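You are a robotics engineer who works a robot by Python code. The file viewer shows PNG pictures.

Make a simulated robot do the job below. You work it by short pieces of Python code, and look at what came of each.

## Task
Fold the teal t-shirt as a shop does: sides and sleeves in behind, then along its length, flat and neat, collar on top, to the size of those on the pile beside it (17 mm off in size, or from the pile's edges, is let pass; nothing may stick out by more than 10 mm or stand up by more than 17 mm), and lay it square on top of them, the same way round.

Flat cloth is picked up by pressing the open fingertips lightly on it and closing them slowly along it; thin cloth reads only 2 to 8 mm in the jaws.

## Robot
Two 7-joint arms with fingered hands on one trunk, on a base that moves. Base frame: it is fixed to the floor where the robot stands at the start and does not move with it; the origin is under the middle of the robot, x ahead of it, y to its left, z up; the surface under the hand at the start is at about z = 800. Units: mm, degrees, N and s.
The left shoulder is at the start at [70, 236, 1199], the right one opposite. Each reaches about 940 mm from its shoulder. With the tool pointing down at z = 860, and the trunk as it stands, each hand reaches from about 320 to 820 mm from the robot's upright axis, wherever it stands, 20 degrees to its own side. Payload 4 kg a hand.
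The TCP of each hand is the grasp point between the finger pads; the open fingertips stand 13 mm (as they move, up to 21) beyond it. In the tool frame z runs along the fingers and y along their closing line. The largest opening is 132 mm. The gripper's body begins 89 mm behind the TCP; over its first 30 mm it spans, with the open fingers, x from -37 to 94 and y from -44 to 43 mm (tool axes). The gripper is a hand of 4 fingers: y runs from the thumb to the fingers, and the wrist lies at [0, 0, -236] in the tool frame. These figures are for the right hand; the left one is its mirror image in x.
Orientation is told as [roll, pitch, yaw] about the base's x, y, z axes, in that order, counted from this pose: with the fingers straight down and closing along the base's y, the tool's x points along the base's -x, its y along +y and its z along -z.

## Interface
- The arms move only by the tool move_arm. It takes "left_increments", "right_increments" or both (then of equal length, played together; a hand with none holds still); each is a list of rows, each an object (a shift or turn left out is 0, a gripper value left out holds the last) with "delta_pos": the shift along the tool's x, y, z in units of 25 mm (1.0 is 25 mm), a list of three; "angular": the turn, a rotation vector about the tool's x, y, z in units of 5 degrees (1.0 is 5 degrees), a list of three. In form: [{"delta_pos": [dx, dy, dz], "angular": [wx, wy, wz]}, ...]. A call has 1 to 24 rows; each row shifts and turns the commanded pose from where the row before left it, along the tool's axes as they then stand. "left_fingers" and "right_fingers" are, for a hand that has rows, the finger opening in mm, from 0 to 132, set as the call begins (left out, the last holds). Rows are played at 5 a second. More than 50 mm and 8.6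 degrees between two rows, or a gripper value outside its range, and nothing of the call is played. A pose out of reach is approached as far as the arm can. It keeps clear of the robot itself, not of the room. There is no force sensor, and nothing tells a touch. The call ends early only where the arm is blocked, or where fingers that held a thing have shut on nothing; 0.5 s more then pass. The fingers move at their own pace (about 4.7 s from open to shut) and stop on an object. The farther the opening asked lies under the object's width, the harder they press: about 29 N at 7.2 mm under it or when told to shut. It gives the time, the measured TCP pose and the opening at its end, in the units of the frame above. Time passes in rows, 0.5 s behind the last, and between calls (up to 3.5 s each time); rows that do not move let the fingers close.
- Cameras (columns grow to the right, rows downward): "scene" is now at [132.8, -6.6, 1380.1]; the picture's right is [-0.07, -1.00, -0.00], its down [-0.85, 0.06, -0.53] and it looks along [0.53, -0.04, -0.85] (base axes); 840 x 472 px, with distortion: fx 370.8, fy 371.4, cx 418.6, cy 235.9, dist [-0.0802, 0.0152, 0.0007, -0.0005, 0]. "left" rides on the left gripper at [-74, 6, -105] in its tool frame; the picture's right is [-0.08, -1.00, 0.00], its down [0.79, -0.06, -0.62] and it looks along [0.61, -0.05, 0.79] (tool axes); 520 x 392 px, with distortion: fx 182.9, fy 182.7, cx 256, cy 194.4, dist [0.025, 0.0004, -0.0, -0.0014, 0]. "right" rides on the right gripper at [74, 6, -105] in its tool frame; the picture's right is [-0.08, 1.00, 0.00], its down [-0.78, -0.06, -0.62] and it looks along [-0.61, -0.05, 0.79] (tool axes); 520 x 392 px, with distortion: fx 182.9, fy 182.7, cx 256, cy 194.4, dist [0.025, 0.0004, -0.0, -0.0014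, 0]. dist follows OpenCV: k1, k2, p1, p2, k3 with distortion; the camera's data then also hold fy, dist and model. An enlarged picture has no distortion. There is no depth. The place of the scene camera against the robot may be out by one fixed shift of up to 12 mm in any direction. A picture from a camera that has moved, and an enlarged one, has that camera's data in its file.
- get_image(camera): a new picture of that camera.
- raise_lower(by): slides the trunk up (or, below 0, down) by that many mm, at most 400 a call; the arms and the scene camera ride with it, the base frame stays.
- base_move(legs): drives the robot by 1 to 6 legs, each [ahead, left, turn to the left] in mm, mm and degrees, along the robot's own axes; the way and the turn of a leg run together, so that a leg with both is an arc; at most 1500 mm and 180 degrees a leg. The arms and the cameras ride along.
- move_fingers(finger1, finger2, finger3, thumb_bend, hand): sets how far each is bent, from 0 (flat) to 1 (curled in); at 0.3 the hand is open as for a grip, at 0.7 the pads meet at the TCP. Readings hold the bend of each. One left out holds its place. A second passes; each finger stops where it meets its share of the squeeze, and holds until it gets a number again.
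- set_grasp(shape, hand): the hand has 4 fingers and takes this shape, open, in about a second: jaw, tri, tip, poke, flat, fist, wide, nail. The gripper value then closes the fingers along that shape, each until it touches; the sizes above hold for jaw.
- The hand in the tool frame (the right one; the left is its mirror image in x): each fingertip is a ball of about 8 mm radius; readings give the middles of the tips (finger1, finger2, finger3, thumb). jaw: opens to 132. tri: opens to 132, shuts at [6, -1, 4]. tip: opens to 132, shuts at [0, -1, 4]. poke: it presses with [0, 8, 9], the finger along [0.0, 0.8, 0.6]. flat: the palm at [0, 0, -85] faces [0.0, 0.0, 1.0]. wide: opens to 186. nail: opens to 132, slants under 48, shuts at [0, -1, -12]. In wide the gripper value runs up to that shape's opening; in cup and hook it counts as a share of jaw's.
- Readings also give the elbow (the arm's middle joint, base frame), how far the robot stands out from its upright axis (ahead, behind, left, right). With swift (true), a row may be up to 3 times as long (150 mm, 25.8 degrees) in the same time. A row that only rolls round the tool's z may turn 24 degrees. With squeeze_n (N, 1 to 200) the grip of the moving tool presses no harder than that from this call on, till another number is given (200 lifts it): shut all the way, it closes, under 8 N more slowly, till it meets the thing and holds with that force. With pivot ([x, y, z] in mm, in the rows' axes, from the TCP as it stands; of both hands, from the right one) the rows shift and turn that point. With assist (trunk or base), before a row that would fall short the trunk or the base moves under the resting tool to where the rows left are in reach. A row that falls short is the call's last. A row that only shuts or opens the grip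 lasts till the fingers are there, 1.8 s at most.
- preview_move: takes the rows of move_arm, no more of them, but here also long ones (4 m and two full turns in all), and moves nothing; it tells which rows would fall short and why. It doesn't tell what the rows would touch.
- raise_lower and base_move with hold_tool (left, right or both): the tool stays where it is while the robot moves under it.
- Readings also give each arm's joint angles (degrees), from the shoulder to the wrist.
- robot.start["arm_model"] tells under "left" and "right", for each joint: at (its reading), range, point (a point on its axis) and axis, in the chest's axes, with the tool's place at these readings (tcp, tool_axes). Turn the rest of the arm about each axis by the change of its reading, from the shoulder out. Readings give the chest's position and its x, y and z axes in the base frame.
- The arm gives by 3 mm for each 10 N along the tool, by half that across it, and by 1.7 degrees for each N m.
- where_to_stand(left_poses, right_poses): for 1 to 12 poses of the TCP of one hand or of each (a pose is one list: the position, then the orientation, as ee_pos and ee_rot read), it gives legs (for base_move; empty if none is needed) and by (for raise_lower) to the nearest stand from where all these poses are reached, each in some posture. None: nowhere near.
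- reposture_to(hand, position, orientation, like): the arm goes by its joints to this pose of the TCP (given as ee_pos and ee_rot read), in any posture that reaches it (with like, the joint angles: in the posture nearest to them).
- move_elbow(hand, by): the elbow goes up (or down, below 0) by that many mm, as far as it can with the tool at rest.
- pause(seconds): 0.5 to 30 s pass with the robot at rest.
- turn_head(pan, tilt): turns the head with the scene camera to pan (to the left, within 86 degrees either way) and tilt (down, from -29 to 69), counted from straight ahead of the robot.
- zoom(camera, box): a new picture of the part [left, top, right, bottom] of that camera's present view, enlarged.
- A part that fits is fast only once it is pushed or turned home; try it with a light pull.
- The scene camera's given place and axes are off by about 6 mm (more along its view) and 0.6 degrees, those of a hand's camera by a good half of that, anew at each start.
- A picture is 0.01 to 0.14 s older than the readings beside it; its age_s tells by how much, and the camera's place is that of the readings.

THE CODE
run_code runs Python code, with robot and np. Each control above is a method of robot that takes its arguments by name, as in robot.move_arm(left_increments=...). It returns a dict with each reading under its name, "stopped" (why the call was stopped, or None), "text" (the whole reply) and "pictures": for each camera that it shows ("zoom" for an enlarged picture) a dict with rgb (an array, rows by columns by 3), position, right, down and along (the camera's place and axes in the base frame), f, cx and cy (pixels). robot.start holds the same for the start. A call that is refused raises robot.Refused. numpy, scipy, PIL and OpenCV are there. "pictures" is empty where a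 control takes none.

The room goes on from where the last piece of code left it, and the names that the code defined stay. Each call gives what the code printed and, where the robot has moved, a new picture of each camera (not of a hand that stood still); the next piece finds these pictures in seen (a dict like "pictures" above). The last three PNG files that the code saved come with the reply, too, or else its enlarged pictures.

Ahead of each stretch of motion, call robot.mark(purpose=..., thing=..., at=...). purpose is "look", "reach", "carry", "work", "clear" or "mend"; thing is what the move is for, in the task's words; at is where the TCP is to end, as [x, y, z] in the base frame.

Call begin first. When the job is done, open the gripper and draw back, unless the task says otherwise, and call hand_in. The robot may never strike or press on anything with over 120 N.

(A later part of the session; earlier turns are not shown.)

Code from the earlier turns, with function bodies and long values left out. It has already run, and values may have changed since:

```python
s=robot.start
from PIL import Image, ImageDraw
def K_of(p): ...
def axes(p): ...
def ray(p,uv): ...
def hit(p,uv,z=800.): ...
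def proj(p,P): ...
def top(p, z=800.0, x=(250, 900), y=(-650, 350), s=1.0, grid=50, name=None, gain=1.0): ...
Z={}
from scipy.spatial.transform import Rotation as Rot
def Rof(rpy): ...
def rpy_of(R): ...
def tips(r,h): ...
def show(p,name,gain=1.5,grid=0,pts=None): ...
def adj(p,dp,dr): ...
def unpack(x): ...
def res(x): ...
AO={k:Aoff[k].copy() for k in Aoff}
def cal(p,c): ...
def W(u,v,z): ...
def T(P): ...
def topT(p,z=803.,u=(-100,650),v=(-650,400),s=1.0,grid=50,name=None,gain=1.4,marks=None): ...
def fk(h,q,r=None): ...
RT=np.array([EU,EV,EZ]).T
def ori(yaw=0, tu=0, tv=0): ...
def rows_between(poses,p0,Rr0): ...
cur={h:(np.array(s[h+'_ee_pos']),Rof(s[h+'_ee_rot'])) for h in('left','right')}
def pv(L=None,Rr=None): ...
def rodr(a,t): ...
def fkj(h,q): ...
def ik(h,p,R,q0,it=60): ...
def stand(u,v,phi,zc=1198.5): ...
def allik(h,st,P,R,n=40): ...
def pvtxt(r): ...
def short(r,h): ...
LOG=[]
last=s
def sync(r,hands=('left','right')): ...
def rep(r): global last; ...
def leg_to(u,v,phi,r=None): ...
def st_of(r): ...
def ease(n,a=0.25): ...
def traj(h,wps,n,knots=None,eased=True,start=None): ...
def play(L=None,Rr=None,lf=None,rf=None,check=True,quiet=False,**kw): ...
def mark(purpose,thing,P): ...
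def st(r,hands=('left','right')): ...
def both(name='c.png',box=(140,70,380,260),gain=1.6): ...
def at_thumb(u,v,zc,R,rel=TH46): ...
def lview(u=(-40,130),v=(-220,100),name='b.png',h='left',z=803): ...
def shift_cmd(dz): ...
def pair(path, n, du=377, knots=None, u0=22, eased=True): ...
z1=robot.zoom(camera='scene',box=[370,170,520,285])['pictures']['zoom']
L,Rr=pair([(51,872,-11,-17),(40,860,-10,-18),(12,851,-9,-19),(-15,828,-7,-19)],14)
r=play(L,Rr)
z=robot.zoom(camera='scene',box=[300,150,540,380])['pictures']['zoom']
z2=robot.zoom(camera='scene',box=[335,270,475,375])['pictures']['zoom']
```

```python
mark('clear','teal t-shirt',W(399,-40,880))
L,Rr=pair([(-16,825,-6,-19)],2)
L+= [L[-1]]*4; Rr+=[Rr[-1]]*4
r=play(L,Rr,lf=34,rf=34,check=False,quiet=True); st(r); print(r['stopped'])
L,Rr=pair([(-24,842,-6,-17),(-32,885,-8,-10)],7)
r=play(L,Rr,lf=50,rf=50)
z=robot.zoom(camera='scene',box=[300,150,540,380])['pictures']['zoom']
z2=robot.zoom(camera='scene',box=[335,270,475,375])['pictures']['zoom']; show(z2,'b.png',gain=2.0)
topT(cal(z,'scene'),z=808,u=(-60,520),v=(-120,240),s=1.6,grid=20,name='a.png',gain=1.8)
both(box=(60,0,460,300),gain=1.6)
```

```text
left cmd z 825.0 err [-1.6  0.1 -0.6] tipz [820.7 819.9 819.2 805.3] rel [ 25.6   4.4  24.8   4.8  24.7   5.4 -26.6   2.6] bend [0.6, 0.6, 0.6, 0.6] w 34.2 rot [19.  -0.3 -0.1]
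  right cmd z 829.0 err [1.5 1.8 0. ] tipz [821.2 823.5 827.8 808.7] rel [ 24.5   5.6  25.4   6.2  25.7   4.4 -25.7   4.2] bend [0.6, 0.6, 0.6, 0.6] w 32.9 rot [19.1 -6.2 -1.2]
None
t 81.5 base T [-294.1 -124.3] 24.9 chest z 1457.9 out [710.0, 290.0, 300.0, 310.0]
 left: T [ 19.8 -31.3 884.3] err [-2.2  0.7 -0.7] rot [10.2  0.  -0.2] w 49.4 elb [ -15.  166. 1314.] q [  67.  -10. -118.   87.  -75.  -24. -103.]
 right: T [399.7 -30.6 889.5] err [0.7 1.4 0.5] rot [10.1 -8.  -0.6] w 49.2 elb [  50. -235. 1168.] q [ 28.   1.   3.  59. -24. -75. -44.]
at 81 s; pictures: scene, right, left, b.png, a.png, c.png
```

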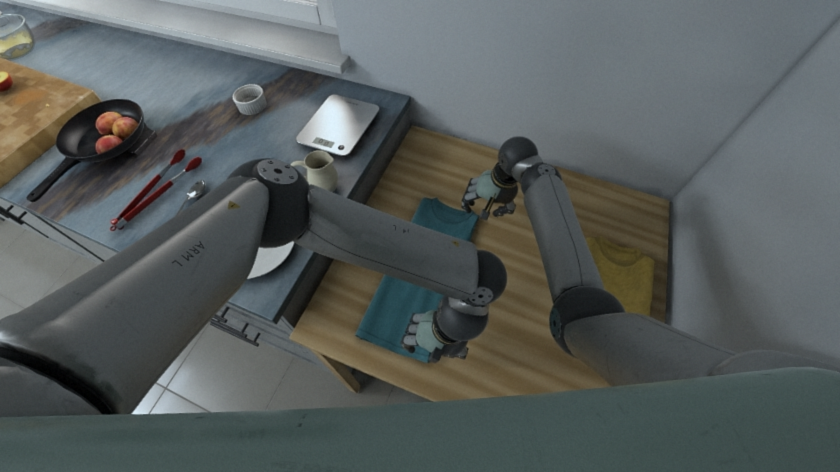

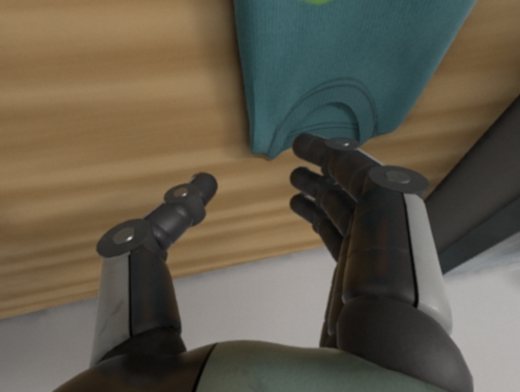

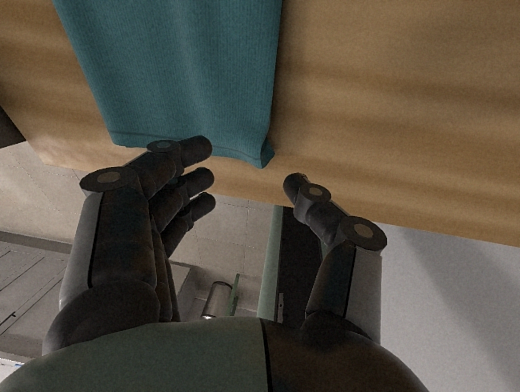

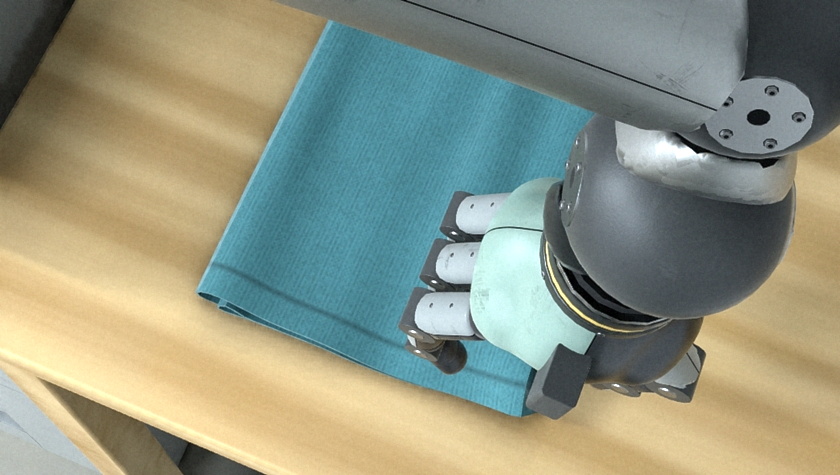

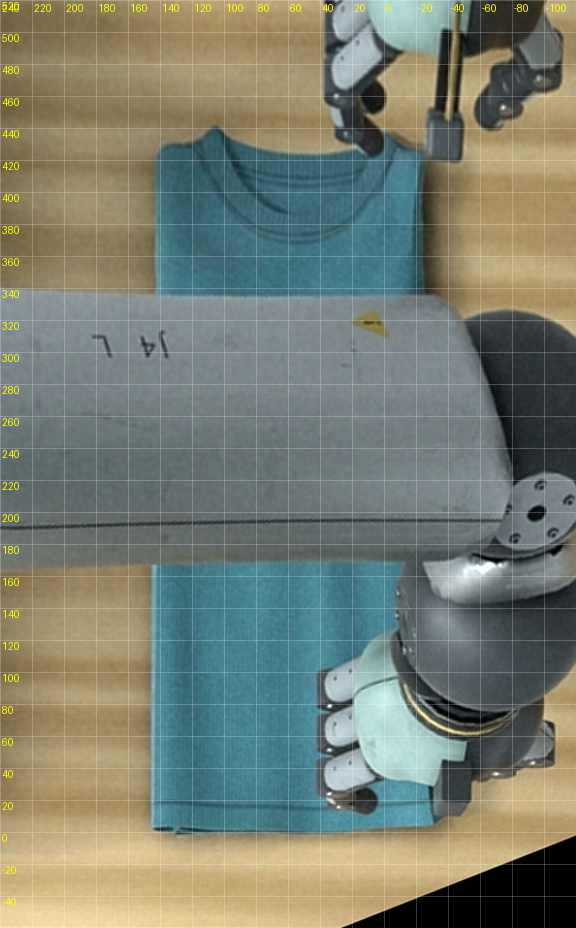

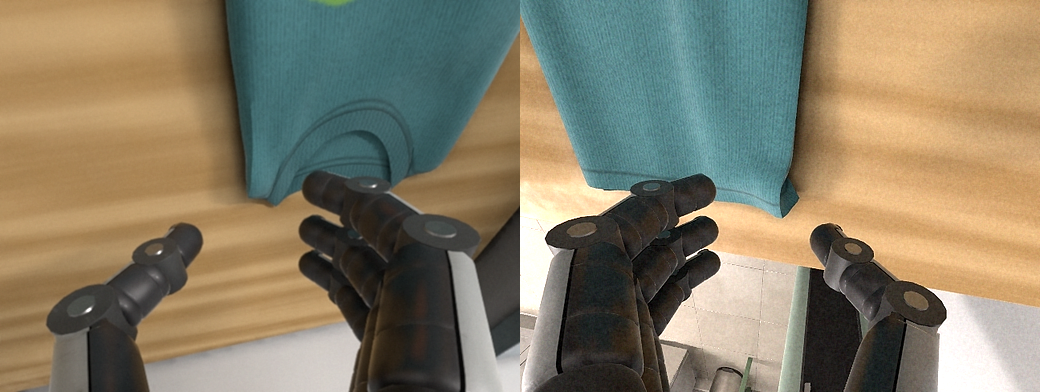

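```python
for stn in [(-260,-130,-12,1456),(-250,-110,-15,1456),(-240,-100,-20,1456)]:
    c,A=stand(*stn); print(stn)
    for h,v,tv,q0 in(('right',-460,15,[30,3,0,60,0,-75,30]),('left',-336,22,[70,-5,-115,87,-70,-20,0])):
        for u,z,tu in((490,1085,-22),(370,970,-22),(258,865,-25)):
            q,pts,ok=ik(h,A.T@(W(u,v,z)-c),A.T@ori(90,tu,tv),q0); print('  ',h,u,ok,q.round(),T(pts@A.T+c)[3].round())
for dl in(0,3,6):
  for d in (58,62,66):
    L=[(W(120,100,930),ori(45,0,0)),(W(220,58+d,900),ori(90,0,dl)),(W(220,58+d,825),ori(90,0,dl))]
    Rr=[(W(320,-50,930),ori(45,0,0)),(W(220,58-d,900),ori(90,0,-dl)),(W(220,58-d,828),ori(90,0,-dl))]
    print(dl,d,pvtxt(pv(L,Rr)))
```

```text
(-260, -130, -12, 1456)
   right 490 True [ 61. -18.   8.  31.  56. -55. 120.] [  77. -339. 1326.]
   right 370 True [ 31. -22.   8.  67.  61. -52. 104.] [ -26. -292. 1197.]
   right 258 True [  6. -22.   9.  83.  39. -48. 117.] [-152. -265. 1138.]
   left 490 True [  84.   -2. -104.   39.  -46.    2.  -33.] [ 182.  -24. 1415.]
   left 370 True [  75.    6. -109.   66.  -37.  -19.  -23.] [ 183.   26. 1358.]
   left 258 True [  66.    3. -121.   72.  -24.  -34.  -19.] [ 157.   13. 1301.]
(-250, -110, -15, 1456)
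   right 490 True [ 62. -19.   9.  30.  54. -54. 120.] [  78. -331. 1331.]
   right 370 True [ 32. -22.   7.  66.  59. -53. 104.] [ -24. -283. 1198.]
   right 258 True [  7. -22.   9.  83.  38. -48. 115.] [-147. -252. 1138.]
   left 490 True [  85.    2. -104.   45.  -46.   -2.  -30.] [ 205.   -5. 1417.]
   left 370 True [  75.    8. -109.   68.  -37.  -21.  -20.] [ 203.   31. 1359.]
   left 258 True [  66.    3. -121.   73.  -25.  -36.  -15.] [ 174.   12. 1301.]
(-240, -100, -20, 1456)
   right 490 True [ 66. -21.   8.  21.  48. -52. 125.] [  75. -335. 1353.]
   right 370 True [ 32. -22.   1.  63.  56. -55. 109.] [ -29. -289. 1199.]
   right 258 True [  7. -22.   5.  80.  37. -48. 116.] [-146. -249. 1140.]
   left 490 True [  85.   11. -103.   56.  -47.   -7.  -25.] [ 240.   17. 1422.]
   left 370 True [  76.   14. -109.   74.  -38.  -24.  -16.] [ 233.   36. 1363.]
   left 258 True [  66.    7. -121.   77.  -25.  -39.  -11.] [ 202.    6. 1304.]
0 58 every row is in reach
left fingertips at the last pose, as now bent (base frame): [[572.0, 75.0, 820
0 62 every row is in reach
left fingertips at the last pose, as now bent (base frame): [[573.0, 79.0, 820
0 66 every row is in reach
left fingertips at the last pose, as now bent (base frame): [[573.0, 83.0, 820
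3 58 every row is in reach
left fingertips at the last pose, as now bent (base frame): [[572.0, 75.0, 819
3 62 every row is in reach
left fingertips at the last pose, as now bent (base frame): [[573.0, 79.0, 819
3 66 every row is in reach
left fingertips at the last pose, as now bent (base frame): [[573.0, 83.0, 819
6 58 every row is in reach
left fingertips at the last pose, as now bent (base frame): [[572.0, 74.0, 817
6 62 every row is in reach
left fingertips at the last pose, as now bent (base frame): [[572.0, 78.0, 817
6 66 every row is in reach
left fingertips at the last pose, as now bent (base frame): [[573.0, 82.0, 817
at 81 s; pictures: scene
```

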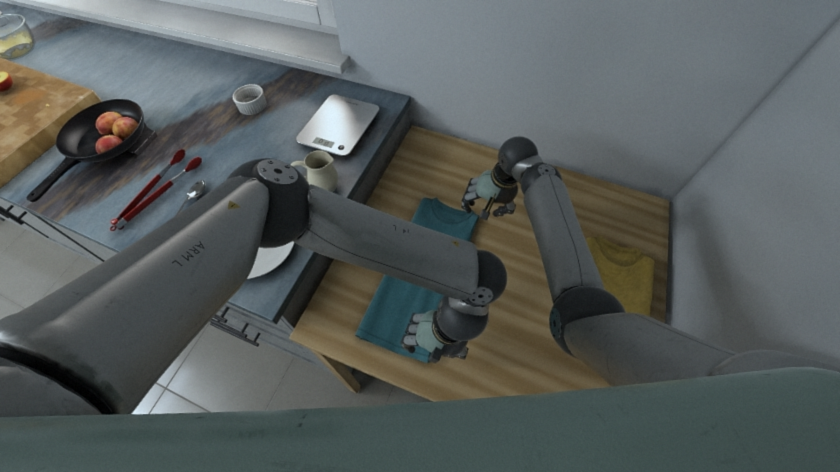

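```python
z=robot.zoom(camera='scene',box=[390,290,500,370])['pictures']['zoom']; show(z,'a.png',gain=2.0,grid=50); Z['box2']=z; SB=last
show(Z['lay1b'],'b.png',gain=2.0,grid=50)
show(Z['lh'],'c.png',gain=2.0,grid=50)
```

```text
at 81 s; pictures: a.png, b.png, c.png
```

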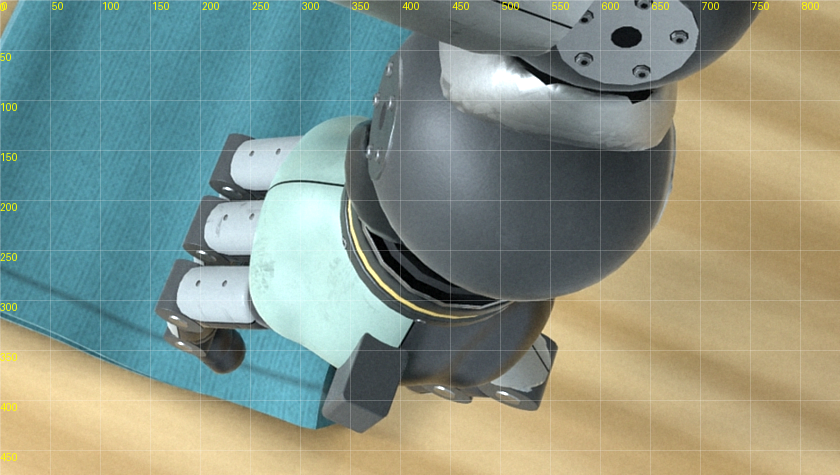

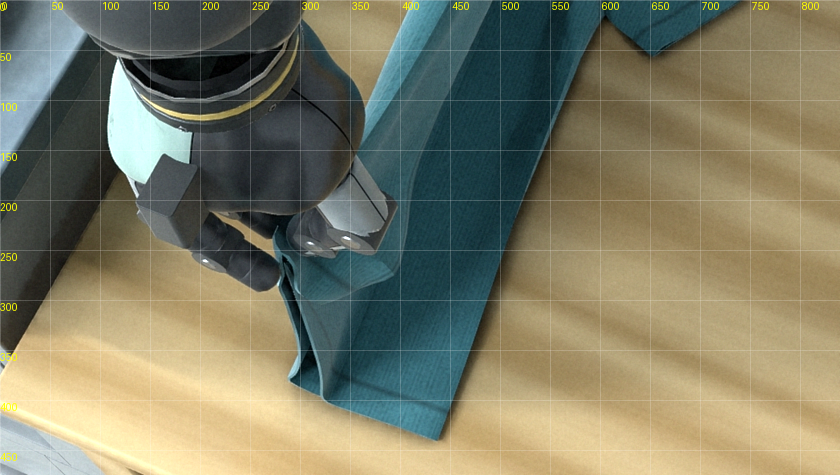

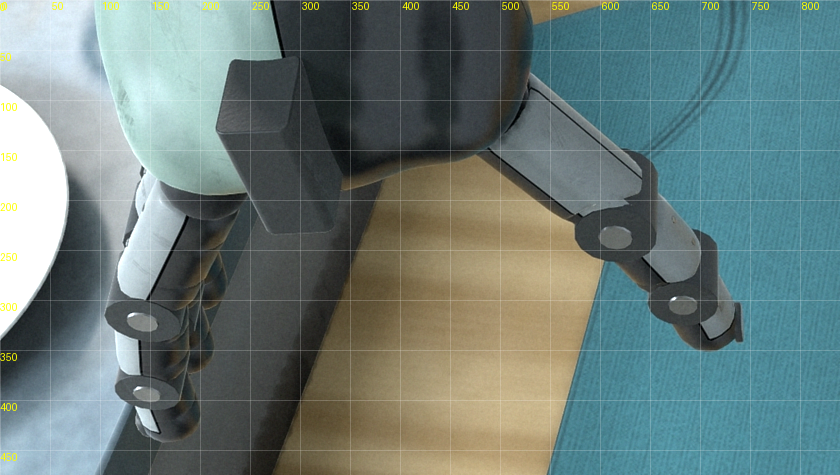

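```python
def tri(views):
    A=np.zeros((3,3));b=np.zeros(3)
    for o,d in views:
        d=d/np.linalg.norm(d);M=np.eye(3)-np.outer(d,d);A+=M;b+=M@o
    P=np.linalg.solve(A,b)
    return P,[round(float(np.linalg.norm(np.cross(P-o,d/np.linalg.norm(d)))),1) for o,d in views]
Slay=[r for r in LOG if abs(r['clock']-69.2)<.05][0]
def tv_(p,r,uv):
    pc=cal(p,'scene');R=Rof(r['left_ee_rot']);P=np.array(r['left_ee_pos'])+AO['left']
    return R.T@(pc['position']-P),R.T@ray(pc,[uv])[0]
for a,b,c_ in [((218,133),(136,201),(345,398)),((288,129),(170,216),(384,416)),((270,233),(157,238),(323,416))]:
    print(tri([tv_(Z['lh'],s,a),tv_(Z['lay1b'],Slay,b),tv_(Z['box2'],SB,c_)]))
```

```text
(array([  49.9,    8.6, -130.6]), [1.5, 0.7, 1.4])
(array([  49.7,   -4.2, -129.9]), [0.7, 0.3, 0.8])
(array([ 49.9,   8.2, -99.6]), [1.1, 0.3, 0.9])
at 81 s; pictures: none, as the robot has not moved
```

```python
mark('reach','teal t-shirt',W(220,-4,828))
L=traj('left',[(W(100,85,925),ori(45,0,0)),(W(205,122,925),ori(85,0,3)),(W(218,122,900),ori(90,0,3))],16,knots=[0,.45,.85,1])
Rr=traj('right',[(W(335,-45,925),ori(45,-5,-4)),(W(235,-10,925),ori(85,0,-3)),(W(218,-5,903),ori(90,0,-3))],16,knots=[0,.45,.85,1])
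r=play(L,Rr,lf=50,rf=50)
P6={h:robot.get_image(camera=h)['pictures'][h] for h in('left','right','scene')}; S6=last
both(box=(0,0,520,260),gain=1.6)
a=topT(cal(P6['left'],'left'),z=812,u=(-40,480),v=(-80,200),s=1.7,grid=20,name='a.png',gain=1.5)
b=topT(cal(P6['right'],'right'),z=812,u=(-40,480),v=(-80,200),s=1.7,grid=20,name='b.png',gain=1.5)
Image.fromarray(np.hstack([np.array(Image.open('a.png')),np.array(Image.open('b.png'))])).save('d.png')
z=robot.zoom(camera='scene',box=[340,190,500,370])['pictures']['zoom']; show(z,'e.png',gain=1.8)
```

```text
t 85.6 base T [-294.1 -124.3] 24.9 chest z 1457.8 out [640.0, 290.0, 300.0, 300.0]
 left: T [216.7 123.1 899.2] err [-1.3  1.1 -0.8] rot [ 0.   3.1 89.7] w 49.4 elb [ -26.  236. 1328.] q [  69.    2. -102.   50.  -66.   -5.  -66.]
 right: T [218.2  -2.8 903.6] err [0.2 2.2 0.6] rot [ 0.1 -3.1 90.1] w 49.2 elb [ -62. -225. 1126.] q [  11.   -8.   -3.   86.  -39.  -97. -113.]
at 86 s; pictures: scene, right, left, b.png, d.png, e.png
```

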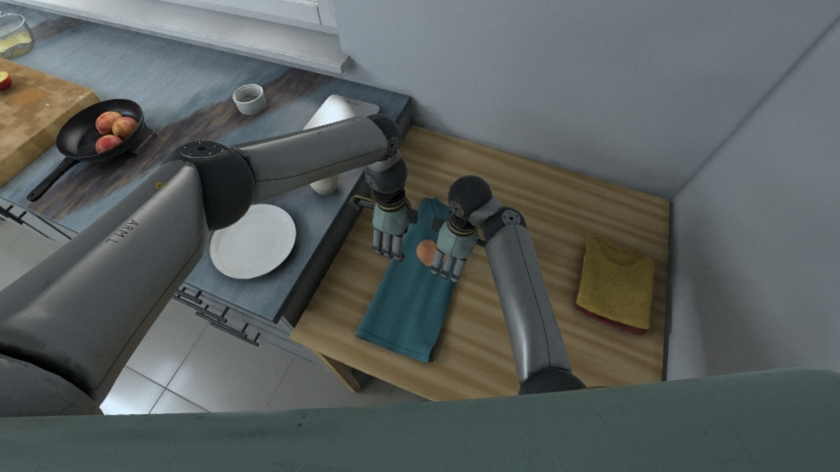

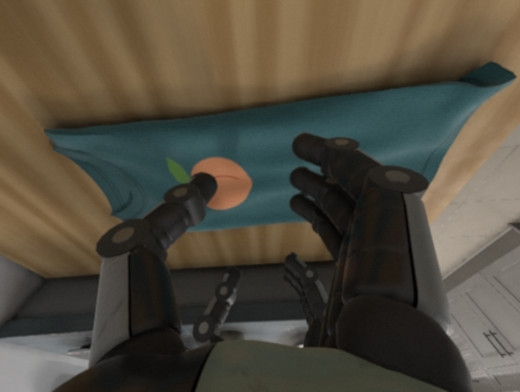

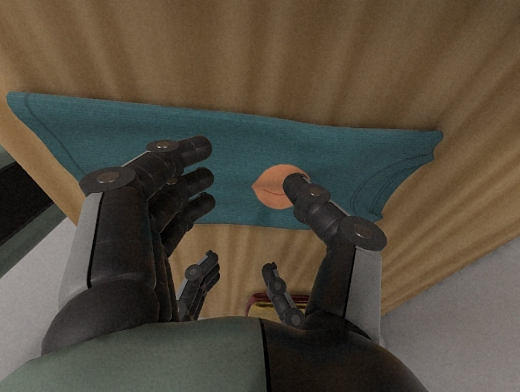

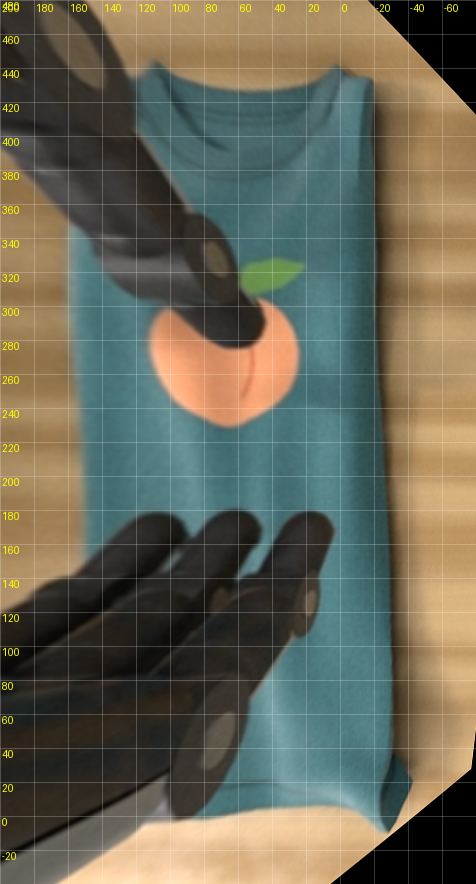

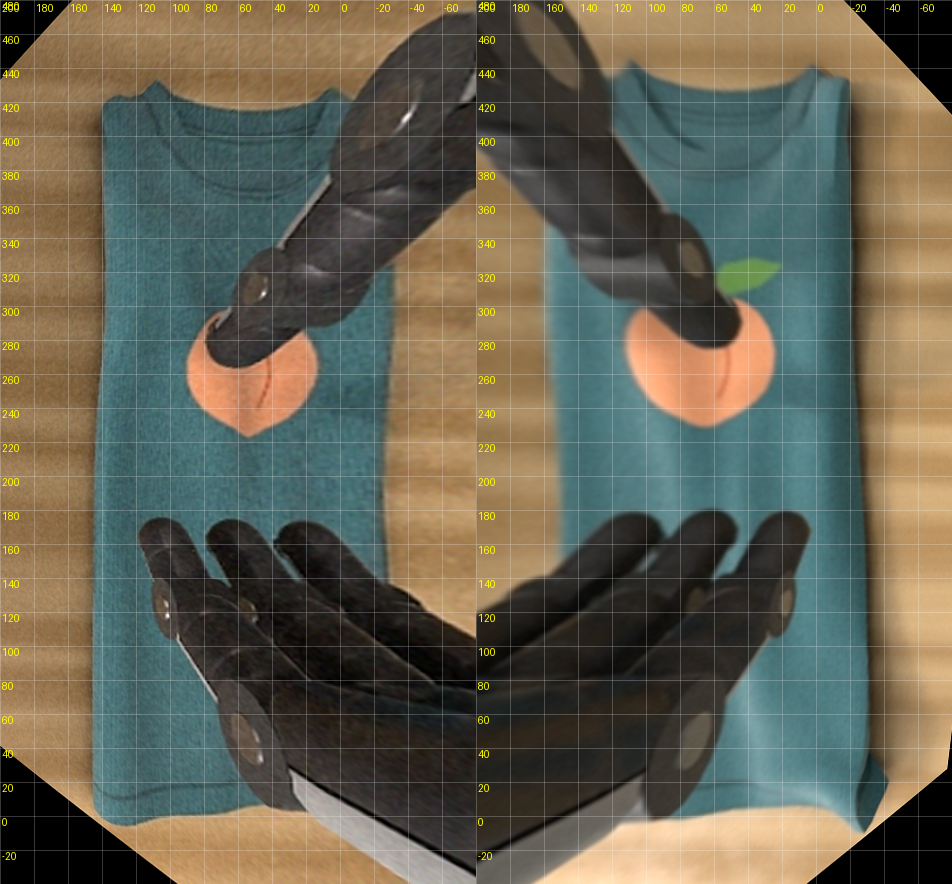

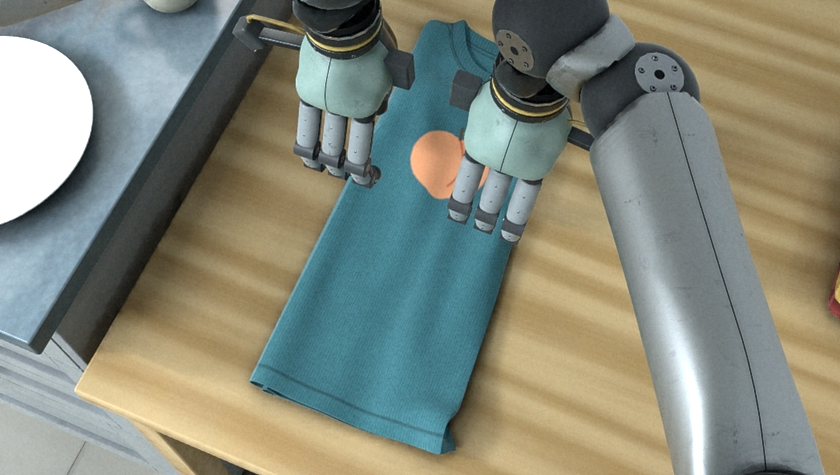

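```python
Z['h6']=robot.zoom(camera='scene',box=[350,315,450,372])['pictures']['zoom']; show(Z['h6'],'a.png',gain=2.0,grid=50)
Z['r6a']=robot.zoom(camera='right',box=[390,40,520,140])['pictures']['zoom']; show(Z['r6a'],'b.png',gain=2.2,grid=50)
Z['r6b']=robot.zoom(camera='right',box=[30,95,290,250])['pictures']['zoom']; show(Z['r6b'],'c.png',gain=2.2,grid=50)
```

```text
at 86 s; pictures: a.png, b.png, c.png
```

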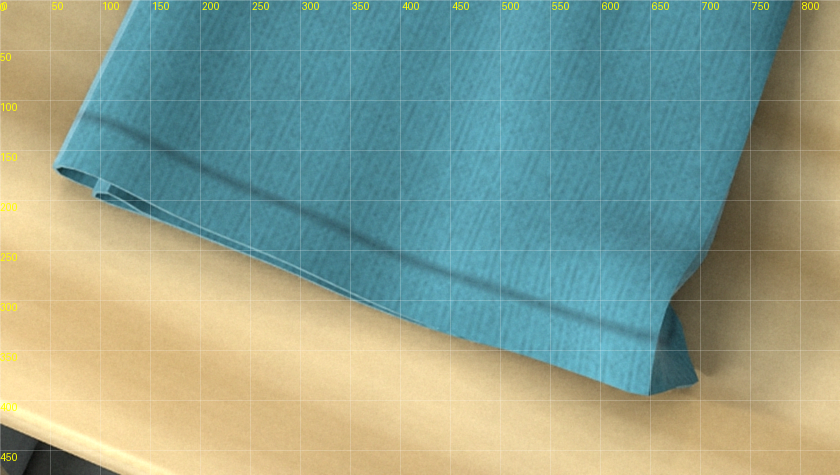

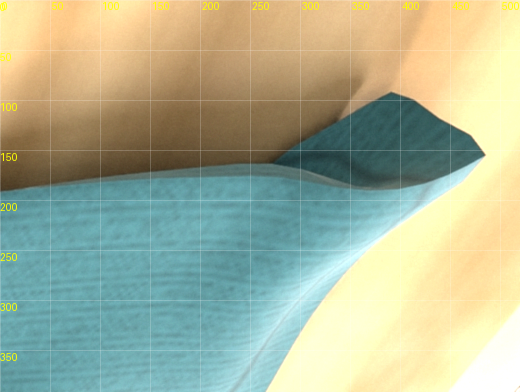

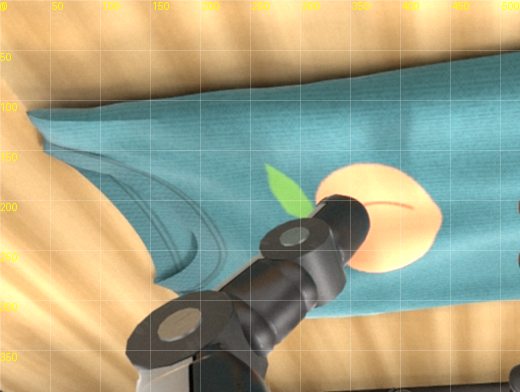

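```python
Z['l6b']=robot.zoom(camera='left',box=[230,110,460,240])['pictures']['zoom']; show(Z['l6b'],'a.png',gain=2.2,grid=50)
Z['s6b']=robot.zoom(camera='scene',box=[380,190,500,290])['pictures']['zoom']; show(Z['s6b'],'b.png',gain=2.0,grid=50)
Z['l6a']=robot.zoom(camera='left',box=[0,70,170,240])['pictures']['zoom']; show(Z['l6a'],'c.png',gain=2.2,grid=50)
```

```text
at 86 s; pictures: a.png, b.png, c.png
```

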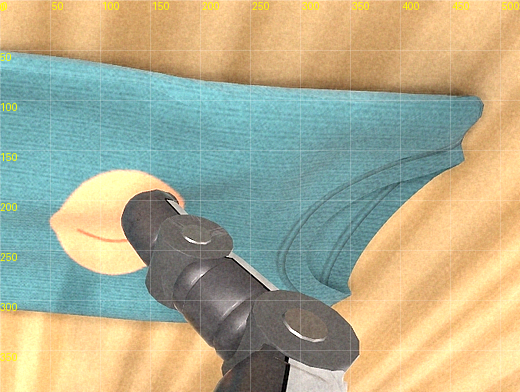

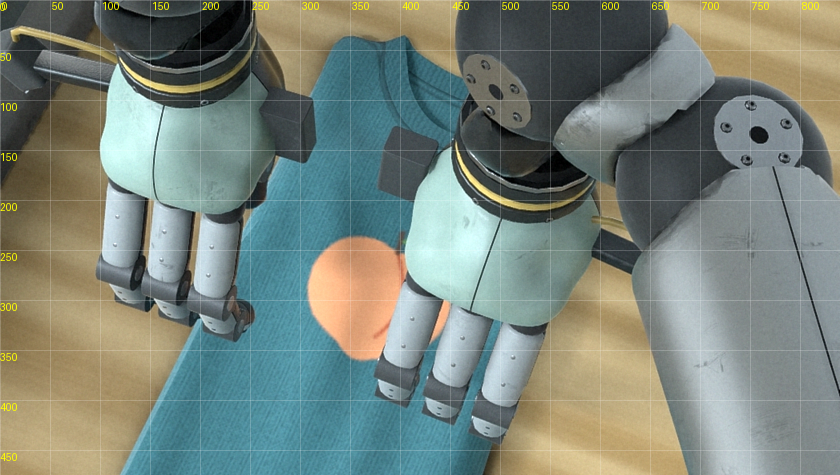

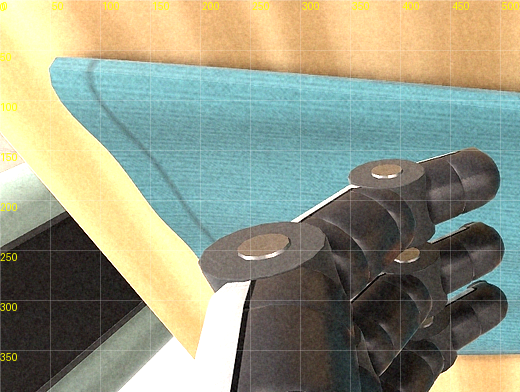

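```python
CAM={'h6':'scene','r6a':'right','r6b':'right','l6b':'left','s6b':'scene','l6a':'left'}
def tr(*ob):
    v=[]
    for k,uv in ob:
        pc=cal(Z[k],CAM[k]); v.append((pc['position'],ray(pc,[uv])[0]))
    P,e=tri(v); return T(P).round(1),e
print('hem apex',tr(('h6',(648,395)),('r6a',(485,155))))
print('hem foot',tr(('h6',(697,382)),('r6a',(390,92))))
print('neck of roll',tr(('h6',(668,300)),('r6a',(380,188))))
print('hem left',tr(('h6',(56,167)),('l6a',(50,70))))
print('peach tip',tr(('r6b',(442,217)),('l6b',(50,222))))
print('peach left',tr(('r6b',(378,272)),('l6b',(128,170))))
print('peach right',tr(('r6b',(372,163)),('l6b',(125,274))))
print('left peak',tr(('r6b',(154,281)),('l6b',(464,160)),('s6b',(404,36))))
print('right peak',tr(('r6b',(43,148)),('l6b',(351,296))))
print('collar bottom',tr(('r6b',(228,245)),('l6b',(277,262))))
print('left shoulder',tr(('l6b',(483,104)),('s6b',(340,38))))
```

```text
hem apex (array([  1.7, -31.7, 822.5]), [0.6, 0.6])
hem foot (array([ 13.4, -41.9, 805.7]), [0.6, 0.6])
neck of roll (array([ 25.4, -28.3, 827.7]), [0.5, 0.5])
hem left (array([  0.9, 141. , 814.4]), [1.2, 1.2])
peach tip (array([225.5,  59.5, 821.2]), [2.1, 2.1])
peach left (array([266.2,  96.5, 826.2]), [7.3, 7.3])
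peach right (array([267. ,  21.7, 819.3]), [4.7, 4.7])
left peak (array([439. , 105.5, 811. ]), [3.5, 3.0, 0.8])
right peak (array([435.5,  -0.2, 812. ]), [3.2, 3.2])
collar bottom (array([347.8,  54.2, 839.5]), [1.9, 1.9])
left shoulder (array([418.7, 138.1, 815.5]), [0.8, 0.8])
at 86 s; pictures: none, as the robot has not moved
```

```python
RL=ori(90,1.7,0.7); RR=ori(90,1.7,-0.7)
mark('reach','teal t-shirt',W(224,-3,824))
uL,vL,uR,vR=221.3,115.5,224.3,-3.5
r=play(traj('left',[(W(uL,vL,850),RL),(W(uL,vL,828),RL)],9,knots=[0,.65,1]),traj('right',[(W(uR,vR,853),RR),(W(uR,vR,831),RR)],9,knots=[0,.65,1]),lf=46,rf=46,quiet=True); st(r); print(r['stopped'])
zl,zr=828,831; base={h:r[h+'_ee_pos'][2]-cur[h][0][2] for h in cur}
for i in range(5):
    dl=r['left_ee_pos'][2]-zl-base['left']; dr=r['right_ee_pos'][2]-zr-base['right']
    if dl>1.2 and dr>1.2: break
    if dl<=1.2: zl-=3 if dl<0.5 else 1.2
    if dr<=1.2: zr-=3 if dr<0.5 else 1.2
    r=play([(W(uL,vL,zl),RL)],[(W(uR,vR,zr),RR)],quiet=True,check=False); st(r)
both(box=(110,40,410,270),gain=1.9)
```

```text
left cmd z 828.0 err [ 0.4  0.4 -1.7] tipz [813.5 813.4 814.9 814.6] rel [ 31.1   5.4  31.2   5.7  30.9   4.4 -31.9   2.9] bend [0.56, 0.56, 0.56, 0.56] w 46.3 rot [ 1.5  0.5 90.2]
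  right cmd z 831.0 err [0.9 1.5 0.3] tipz [818.6 818.1 820.2 819.4] rel [ 30.9   5.4  31.2   6.2  30.5   4.4 -31.6   2.9] bend [0.56, 0.56, 0.56, 0.56] w 46.1 rot [ 1.8 -0.8 90.1]
None
  left cmd z 825.0 err [ 0.1 -0.5 -0.8] tipz [811.4 811.4 812.9 812.4] rel [ 31.1   5.4  31.2   5.7  30.9   4.4 -31.9   2.9] bend [0.56, 0.56, 0.56, 0.56] w 46.3 rot [ 1.6  0.6 90.2]
  right cmd z 828.0 err [0.9 1.8 0.5] tipz [815.8 815.3 817.4 816.6] rel [ 30.9   5.4  31.2   6.2  30.5   4.4 -31.6   2.9] bend [0.56, 0.56, 0.56, 0.56] w 46.1 rot [ 1.8 -0.8 90.1]
  left cmd z 823.8 err [ 0.2 -0.3 -1.4] tipz [809.6 809.6 811.1 810.6] rel [ 31.1   5.4  31.2   5.7  30.9   4.4 -31.9   2.9] bend [0.56, 0.56, 0.56, 0.56] w 46.3 rot [ 1.6  0.6 90.2]
  right cmd z 825.0 err [0.9 1.9 0.6] tipz [812.9 812.4 814.5 813.7] rel [ 30.9   5.4  31.2   6.2  30.5   4.4 -31.6   2.9] bend [0.56, 0.56, 0.56, 0.56] w 46.1 rot [ 1.8 -0.8 90.1]
  left cmd z 820.8 err [ 0.1  0.  -1.3] tipz [806.8 806.7 807.5 807.7] rel [ 31.1   5.4  31.2   5.7  29.9   5.  -31.9   2.9] bend [0.56, 0.56, 0.56, 0.56] w 46.3 rot [ 1.6  0.5 90.2]
  right cmd z 822.0 err [1.1 2.1 0.1] tipz [809.4 808.9 811.  809.1] rel [ 30.9   5.4  31.2   6.2  30.5   4.4 -32.1   4. ] bend [0.56, 0.56, 0.56, 0.56] w 45.6 rot [ 1.8 -0.8 90.1]
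  left cmd z 817.8 err [-0.1  0.1 -0.5] tipz [804.5 804.4 805.3 805.6] rel [ 31.1   5.4  31.2   5.7  29.9   5.  -31.9   2.9] bend [0.56, 0.56, 0.56, 0.56] w 46.4 rot [ 1.5  0.5 90.2]
  right cmd z 819.0 err [1.3 2.4 2.1] tipz [808.2 807.7 809.9 808.3] rel [ 30.9   5.4  31.2   6.2  30.5   4.4 -32.1   4. ] bend [0.56, 0.56, 0.56, 0.56] w 45.4 rot [ 1.5 -0.9 90.1]
at 91 s; pictures: scene, right, left, c.png
```

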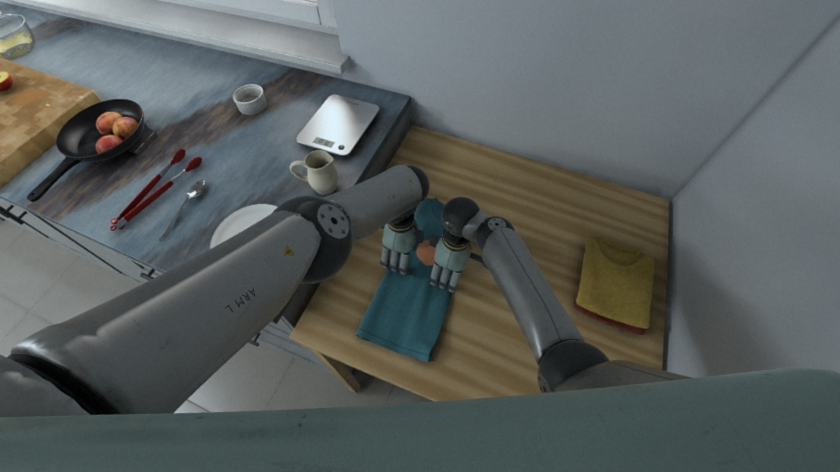

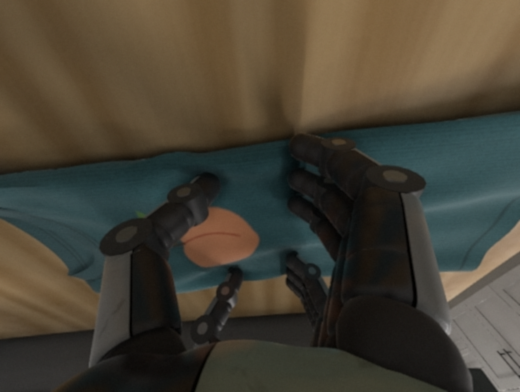

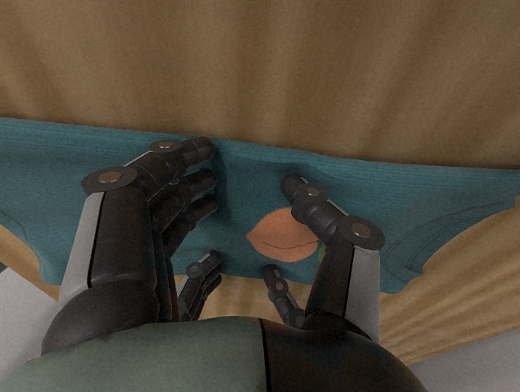

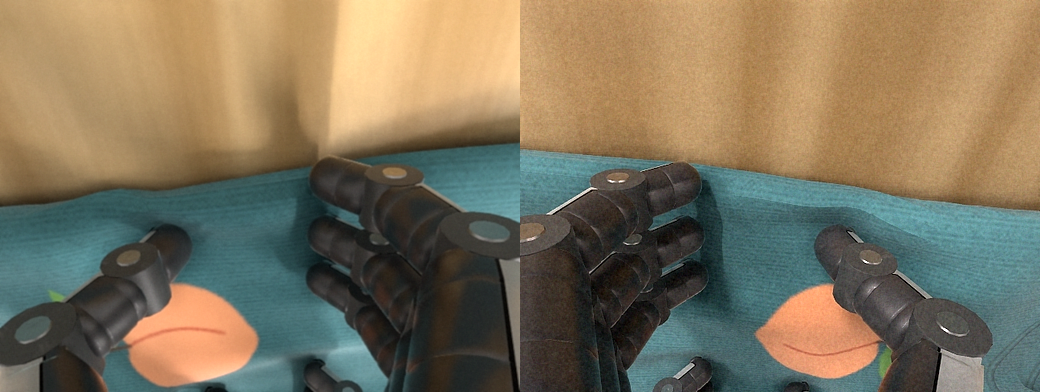

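```python
mark('work','teal t-shirt',W(224,-3,822))
r=play([(W(uL,vL,817),RL)],[cur['right']],quiet=True,check=False); st(r)
r=play([cur['left']],[cur['right']],lf=0,rf=0,squeeze_n=12,quiet=True,check=False); st(r); print(r['stopped'],r['clock'])
both(box=(130,80,390,275),gain=2.1)
z=robot.zoom(camera='scene',box=[350,190,500,370])['pictures']['zoom']; show(z,'a.png',gain=1.8)
```

```text
left cmd z 817.0 err [-0.2  0.1  0.1] tipz [804.3 804.2 805.4 805.4] rel [ 31.1   5.4  31.2   5.7  31.3   4.7 -31.9   2.9] bend [0.56, 0.56, 0.56, 0.56] w 46.6 rot [ 1.5  0.5 90.2]
  right cmd z 819.0 err [1.2 2.3 1.9] tipz [808.  809.  809.7 808.9] rel [ 30.9   5.4  30.9   4.7  30.5   4.4 -31.8   3.2] bend [0.56, 0.56, 0.56, 0.56] w 46.3 rot [ 1.5 -0.9 90.1]
  left cmd z 817.0 err [ 0.3 -0.1  0.5] tipz [805.5 803.7 804.3 805.5] rel [ -0.8   3.8   6.1   6.   -0.9   5.4 -16.7   3.6] bend [0.73, 0.7, 0.73, 0.66] w 0.2 rot [ 1.5  0.5 90.1]
  right cmd z 819.0 err [1.7 2.9 2.4] tipz [809.7 808.  810.1 810.3] rel [ -2.6   3.2   6.9   5.6  -0.1   3.7 -14.3   2.7] bend [0.75, 0.7, 0.73, 0.67] w 0.6 rot [ 1.6 -1.  90.1]
None 95.1
at 95 s; pictures: scene, right, left, c.png, a.png
```

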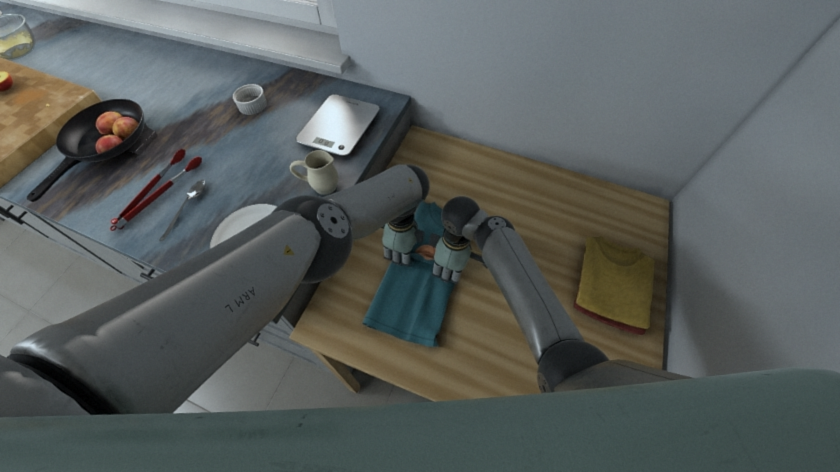

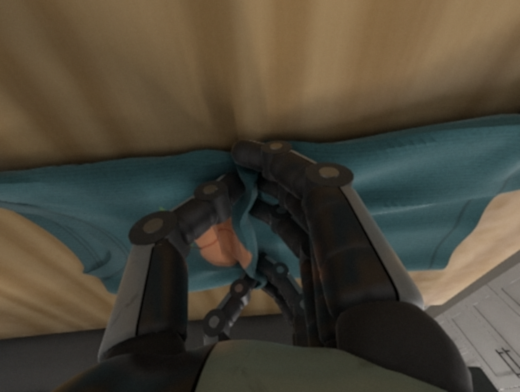

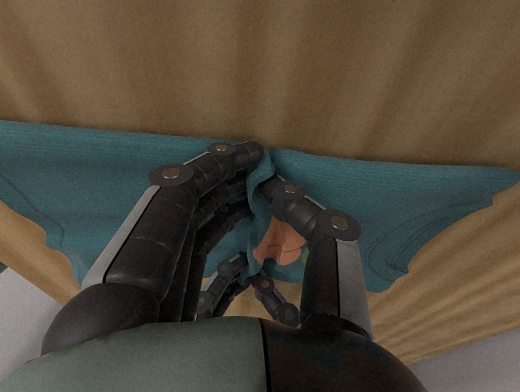

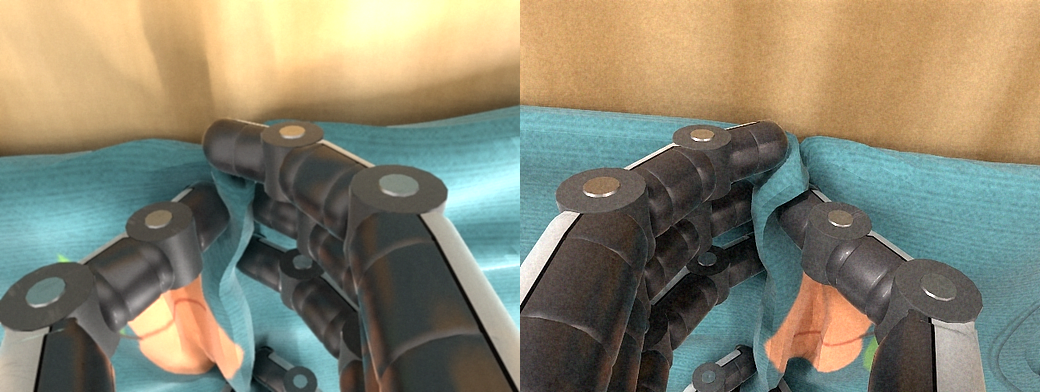

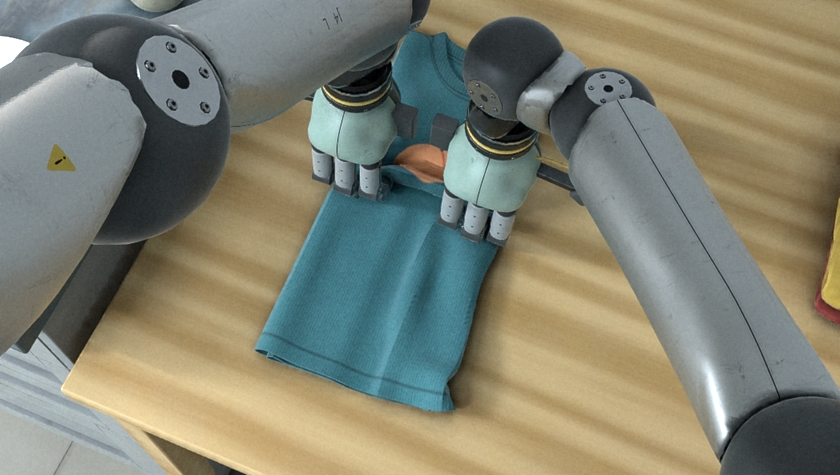

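```python
def duo(path,n,knots=None,eased=True,yaw=0,gap=None):
    # path rows: u, v (middle between the hands), z (left TCP), lean in u, lean in v of left, of right, [turn of the pair]
    g=gap or GAP; L=[];Rr=[]
    for row in path:
        u,v,z,tu,tl,tr_=row[:6]; ps=row[6] if len(row)>6 else 0
        Rz=Rot.from_euler('z',ps,degrees=True).as_matrix(); Rw=RT@Rz@RT.T
        e=Rz@np.array([0,g/2,0])
        L.append((W(u+e[0]-1.5,v+e[1],z),Rw@ori(90,tu,tl))); Rr.append((W(u-e[0]+1.5,v-e[1],z+4),Rw@ori(90,tu,tr_)))
    if knots is None:
        P=np.array([cur['left'][0]]+[a[0] for a in L]); knots=np.r_[0,np.cumsum(np.linalg.norm(np.diff(P,axis=0),axis=1)+1e-3)]
    return traj('left',L,n,knots=knots,eased=eased),traj('right',Rr,n,knots=knots,eased=eased)
GAP=119
mark('work','teal t-shirt',W(300,-3,1085))
L,Rr=duo([(226,56,860,0,1,-1),(245,56,935,-5,2,-1)],12)
r=play(L,Rr)
if r: st(r)
both(box=(60,30,460,330),gain=1.9)
z=robot.zoom(camera='scene',box=[350,170,520,360])['pictures']['zoom']; show(z,'a.png',gain=1.8)
```

```text
t 98.0 base T [-294.1 -124.3] 24.9 chest z 1456.8 out [650.0, 290.0, 300.0, 300.0]
 left: T [241.5 116.1 935.1] err [-2.   0.6  0.1] rot [-4.9  1.9 89.7] w 0.1 elb [ -12.  243. 1379.] q [  79.    1. -115.   60.  -57.    1.  -53.]
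 right: T [247.4  -1.1 938.9] err [ 0.9  2.4 -0.1] rot [-5.2 -1.1 90.1] w 0.0 elb [ -42. -226. 1130.] q [  14.   -6.   -6.   88.  -40. -100. -109.]
  left cmd z 935.0 err [-2.   0.6  0.1] tipz [923.  920.3 923.4 925. ] rel [ -1.7   3.5   7.4   6.2  -1.7   4.6 -15.    3.4] bend [0.74, 0.7, 0.74, 0.66] w 0.1 rot [-4.9  1.9 89.7]
  right cmd z 939.0 err [ 0.9  2.4 -0.1] tipz [927.6 924.  927.7 928.8] rel [ -4.5   3.3   8.2   6.2  -0.1   3.7 -12.2   3.2] bend [0.75, 0.7, 0.73, 0.68] w 0.0 rot [-5.2 -1.1 90.1]
at 98 s; pictures: scene, right, left, c.png, a.png
```

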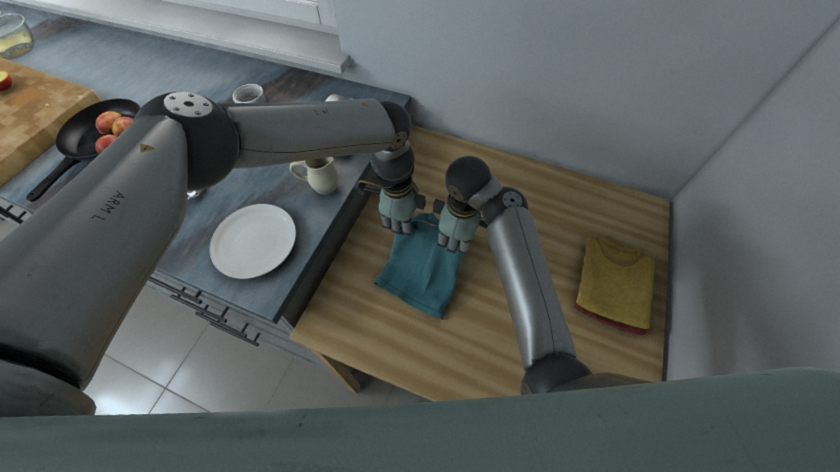

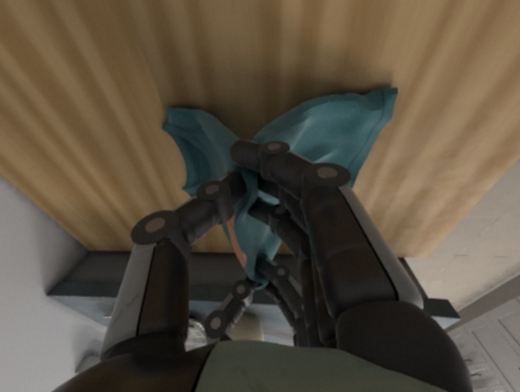

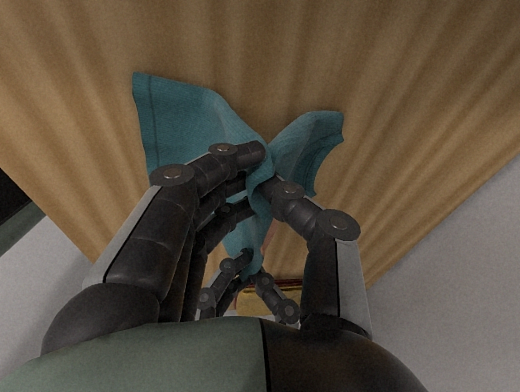

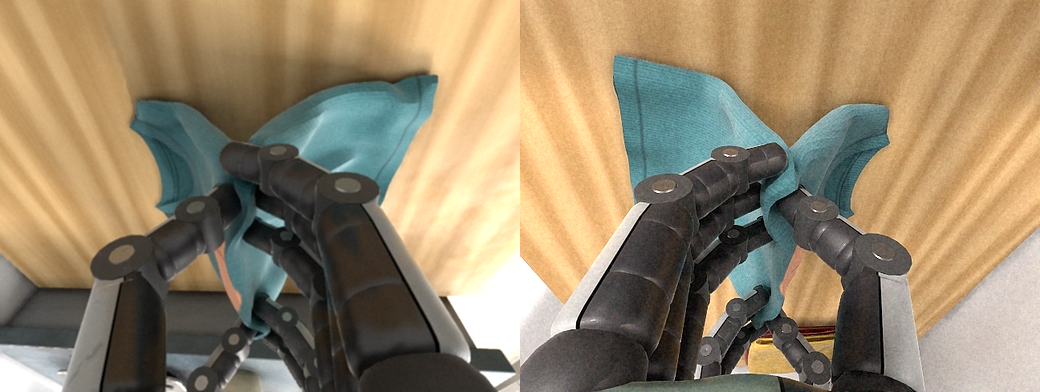

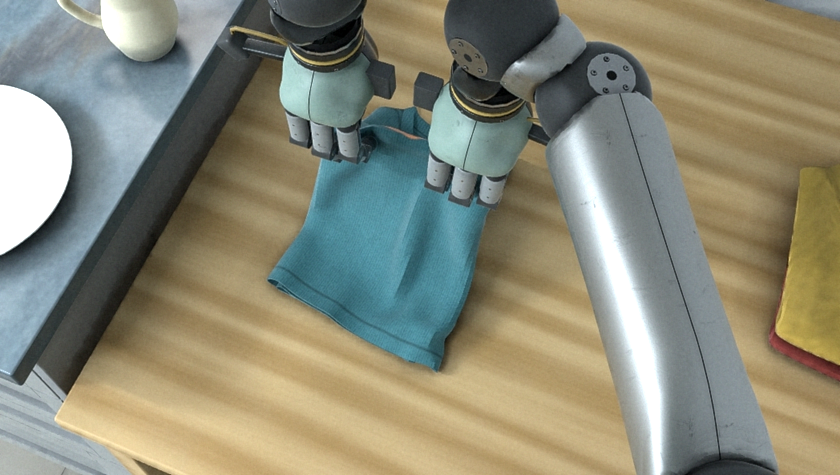

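```python
GAP=124
L,Rr=duo([(280,56,1010,-12,3,0),(320,50,1092,-22,5,1)],14)
r=play(L,Rr)
if r: st(r)
both(box=(60,30,460,330),gain=1.9)
z=robot.zoom(camera='scene',box=[340,120,540,330])['pictures']['zoom']; show(z,'a.png',gain=1.8)
```

```text
t 101.3 base T [-294.1 -124.3] 24.9 chest z 1456.7 out [700.0, 290.0, 350.0, 300.0]
 left: T [ 316.6  112.4 1091.6] err [-1.9  0.4 -0.4] rot [-22.1   4.9  88.9] w 0.1 elb [ -28.  296. 1456.] q [  91.   10. -106.   77.  -55.   -6.  -49.]
 right: T [ 322.1   -9.8 1095.7] err [ 0.6  2.2 -0.3] rot [-22.    0.8  89.9] w 0.0 elb [   9. -218. 1149.] q [  23.   -3.   -8.  102.  -38. -110. -111.]
  left cmd z 1092.0 err [-1.9  0.4 -0.4] tipz [1079.1 1076.5 1082.  1086.1] rel [ -1.7   3.5   5.3   5.6  -1.7   4.6 -15.    3.4] bend [0.74, 0.7, 0.74, 0.66] w 0.1 rot [-22.1   4.9  88.9]
  right cmd z 1096.0 err [ 0.6  2.2 -0.3] tipz [1087.3 1078.9 1084.  1089.3] rel [ -4.    2.4   8.2   6.2  -0.1   3.7 -12.2   3.2] bend [0.75, 0.7, 0.73, 0.68] w 0.0 rot [-22.    0.8  89.9]
at 102 s; pictures: scene, right, left, c.png, a.png
```

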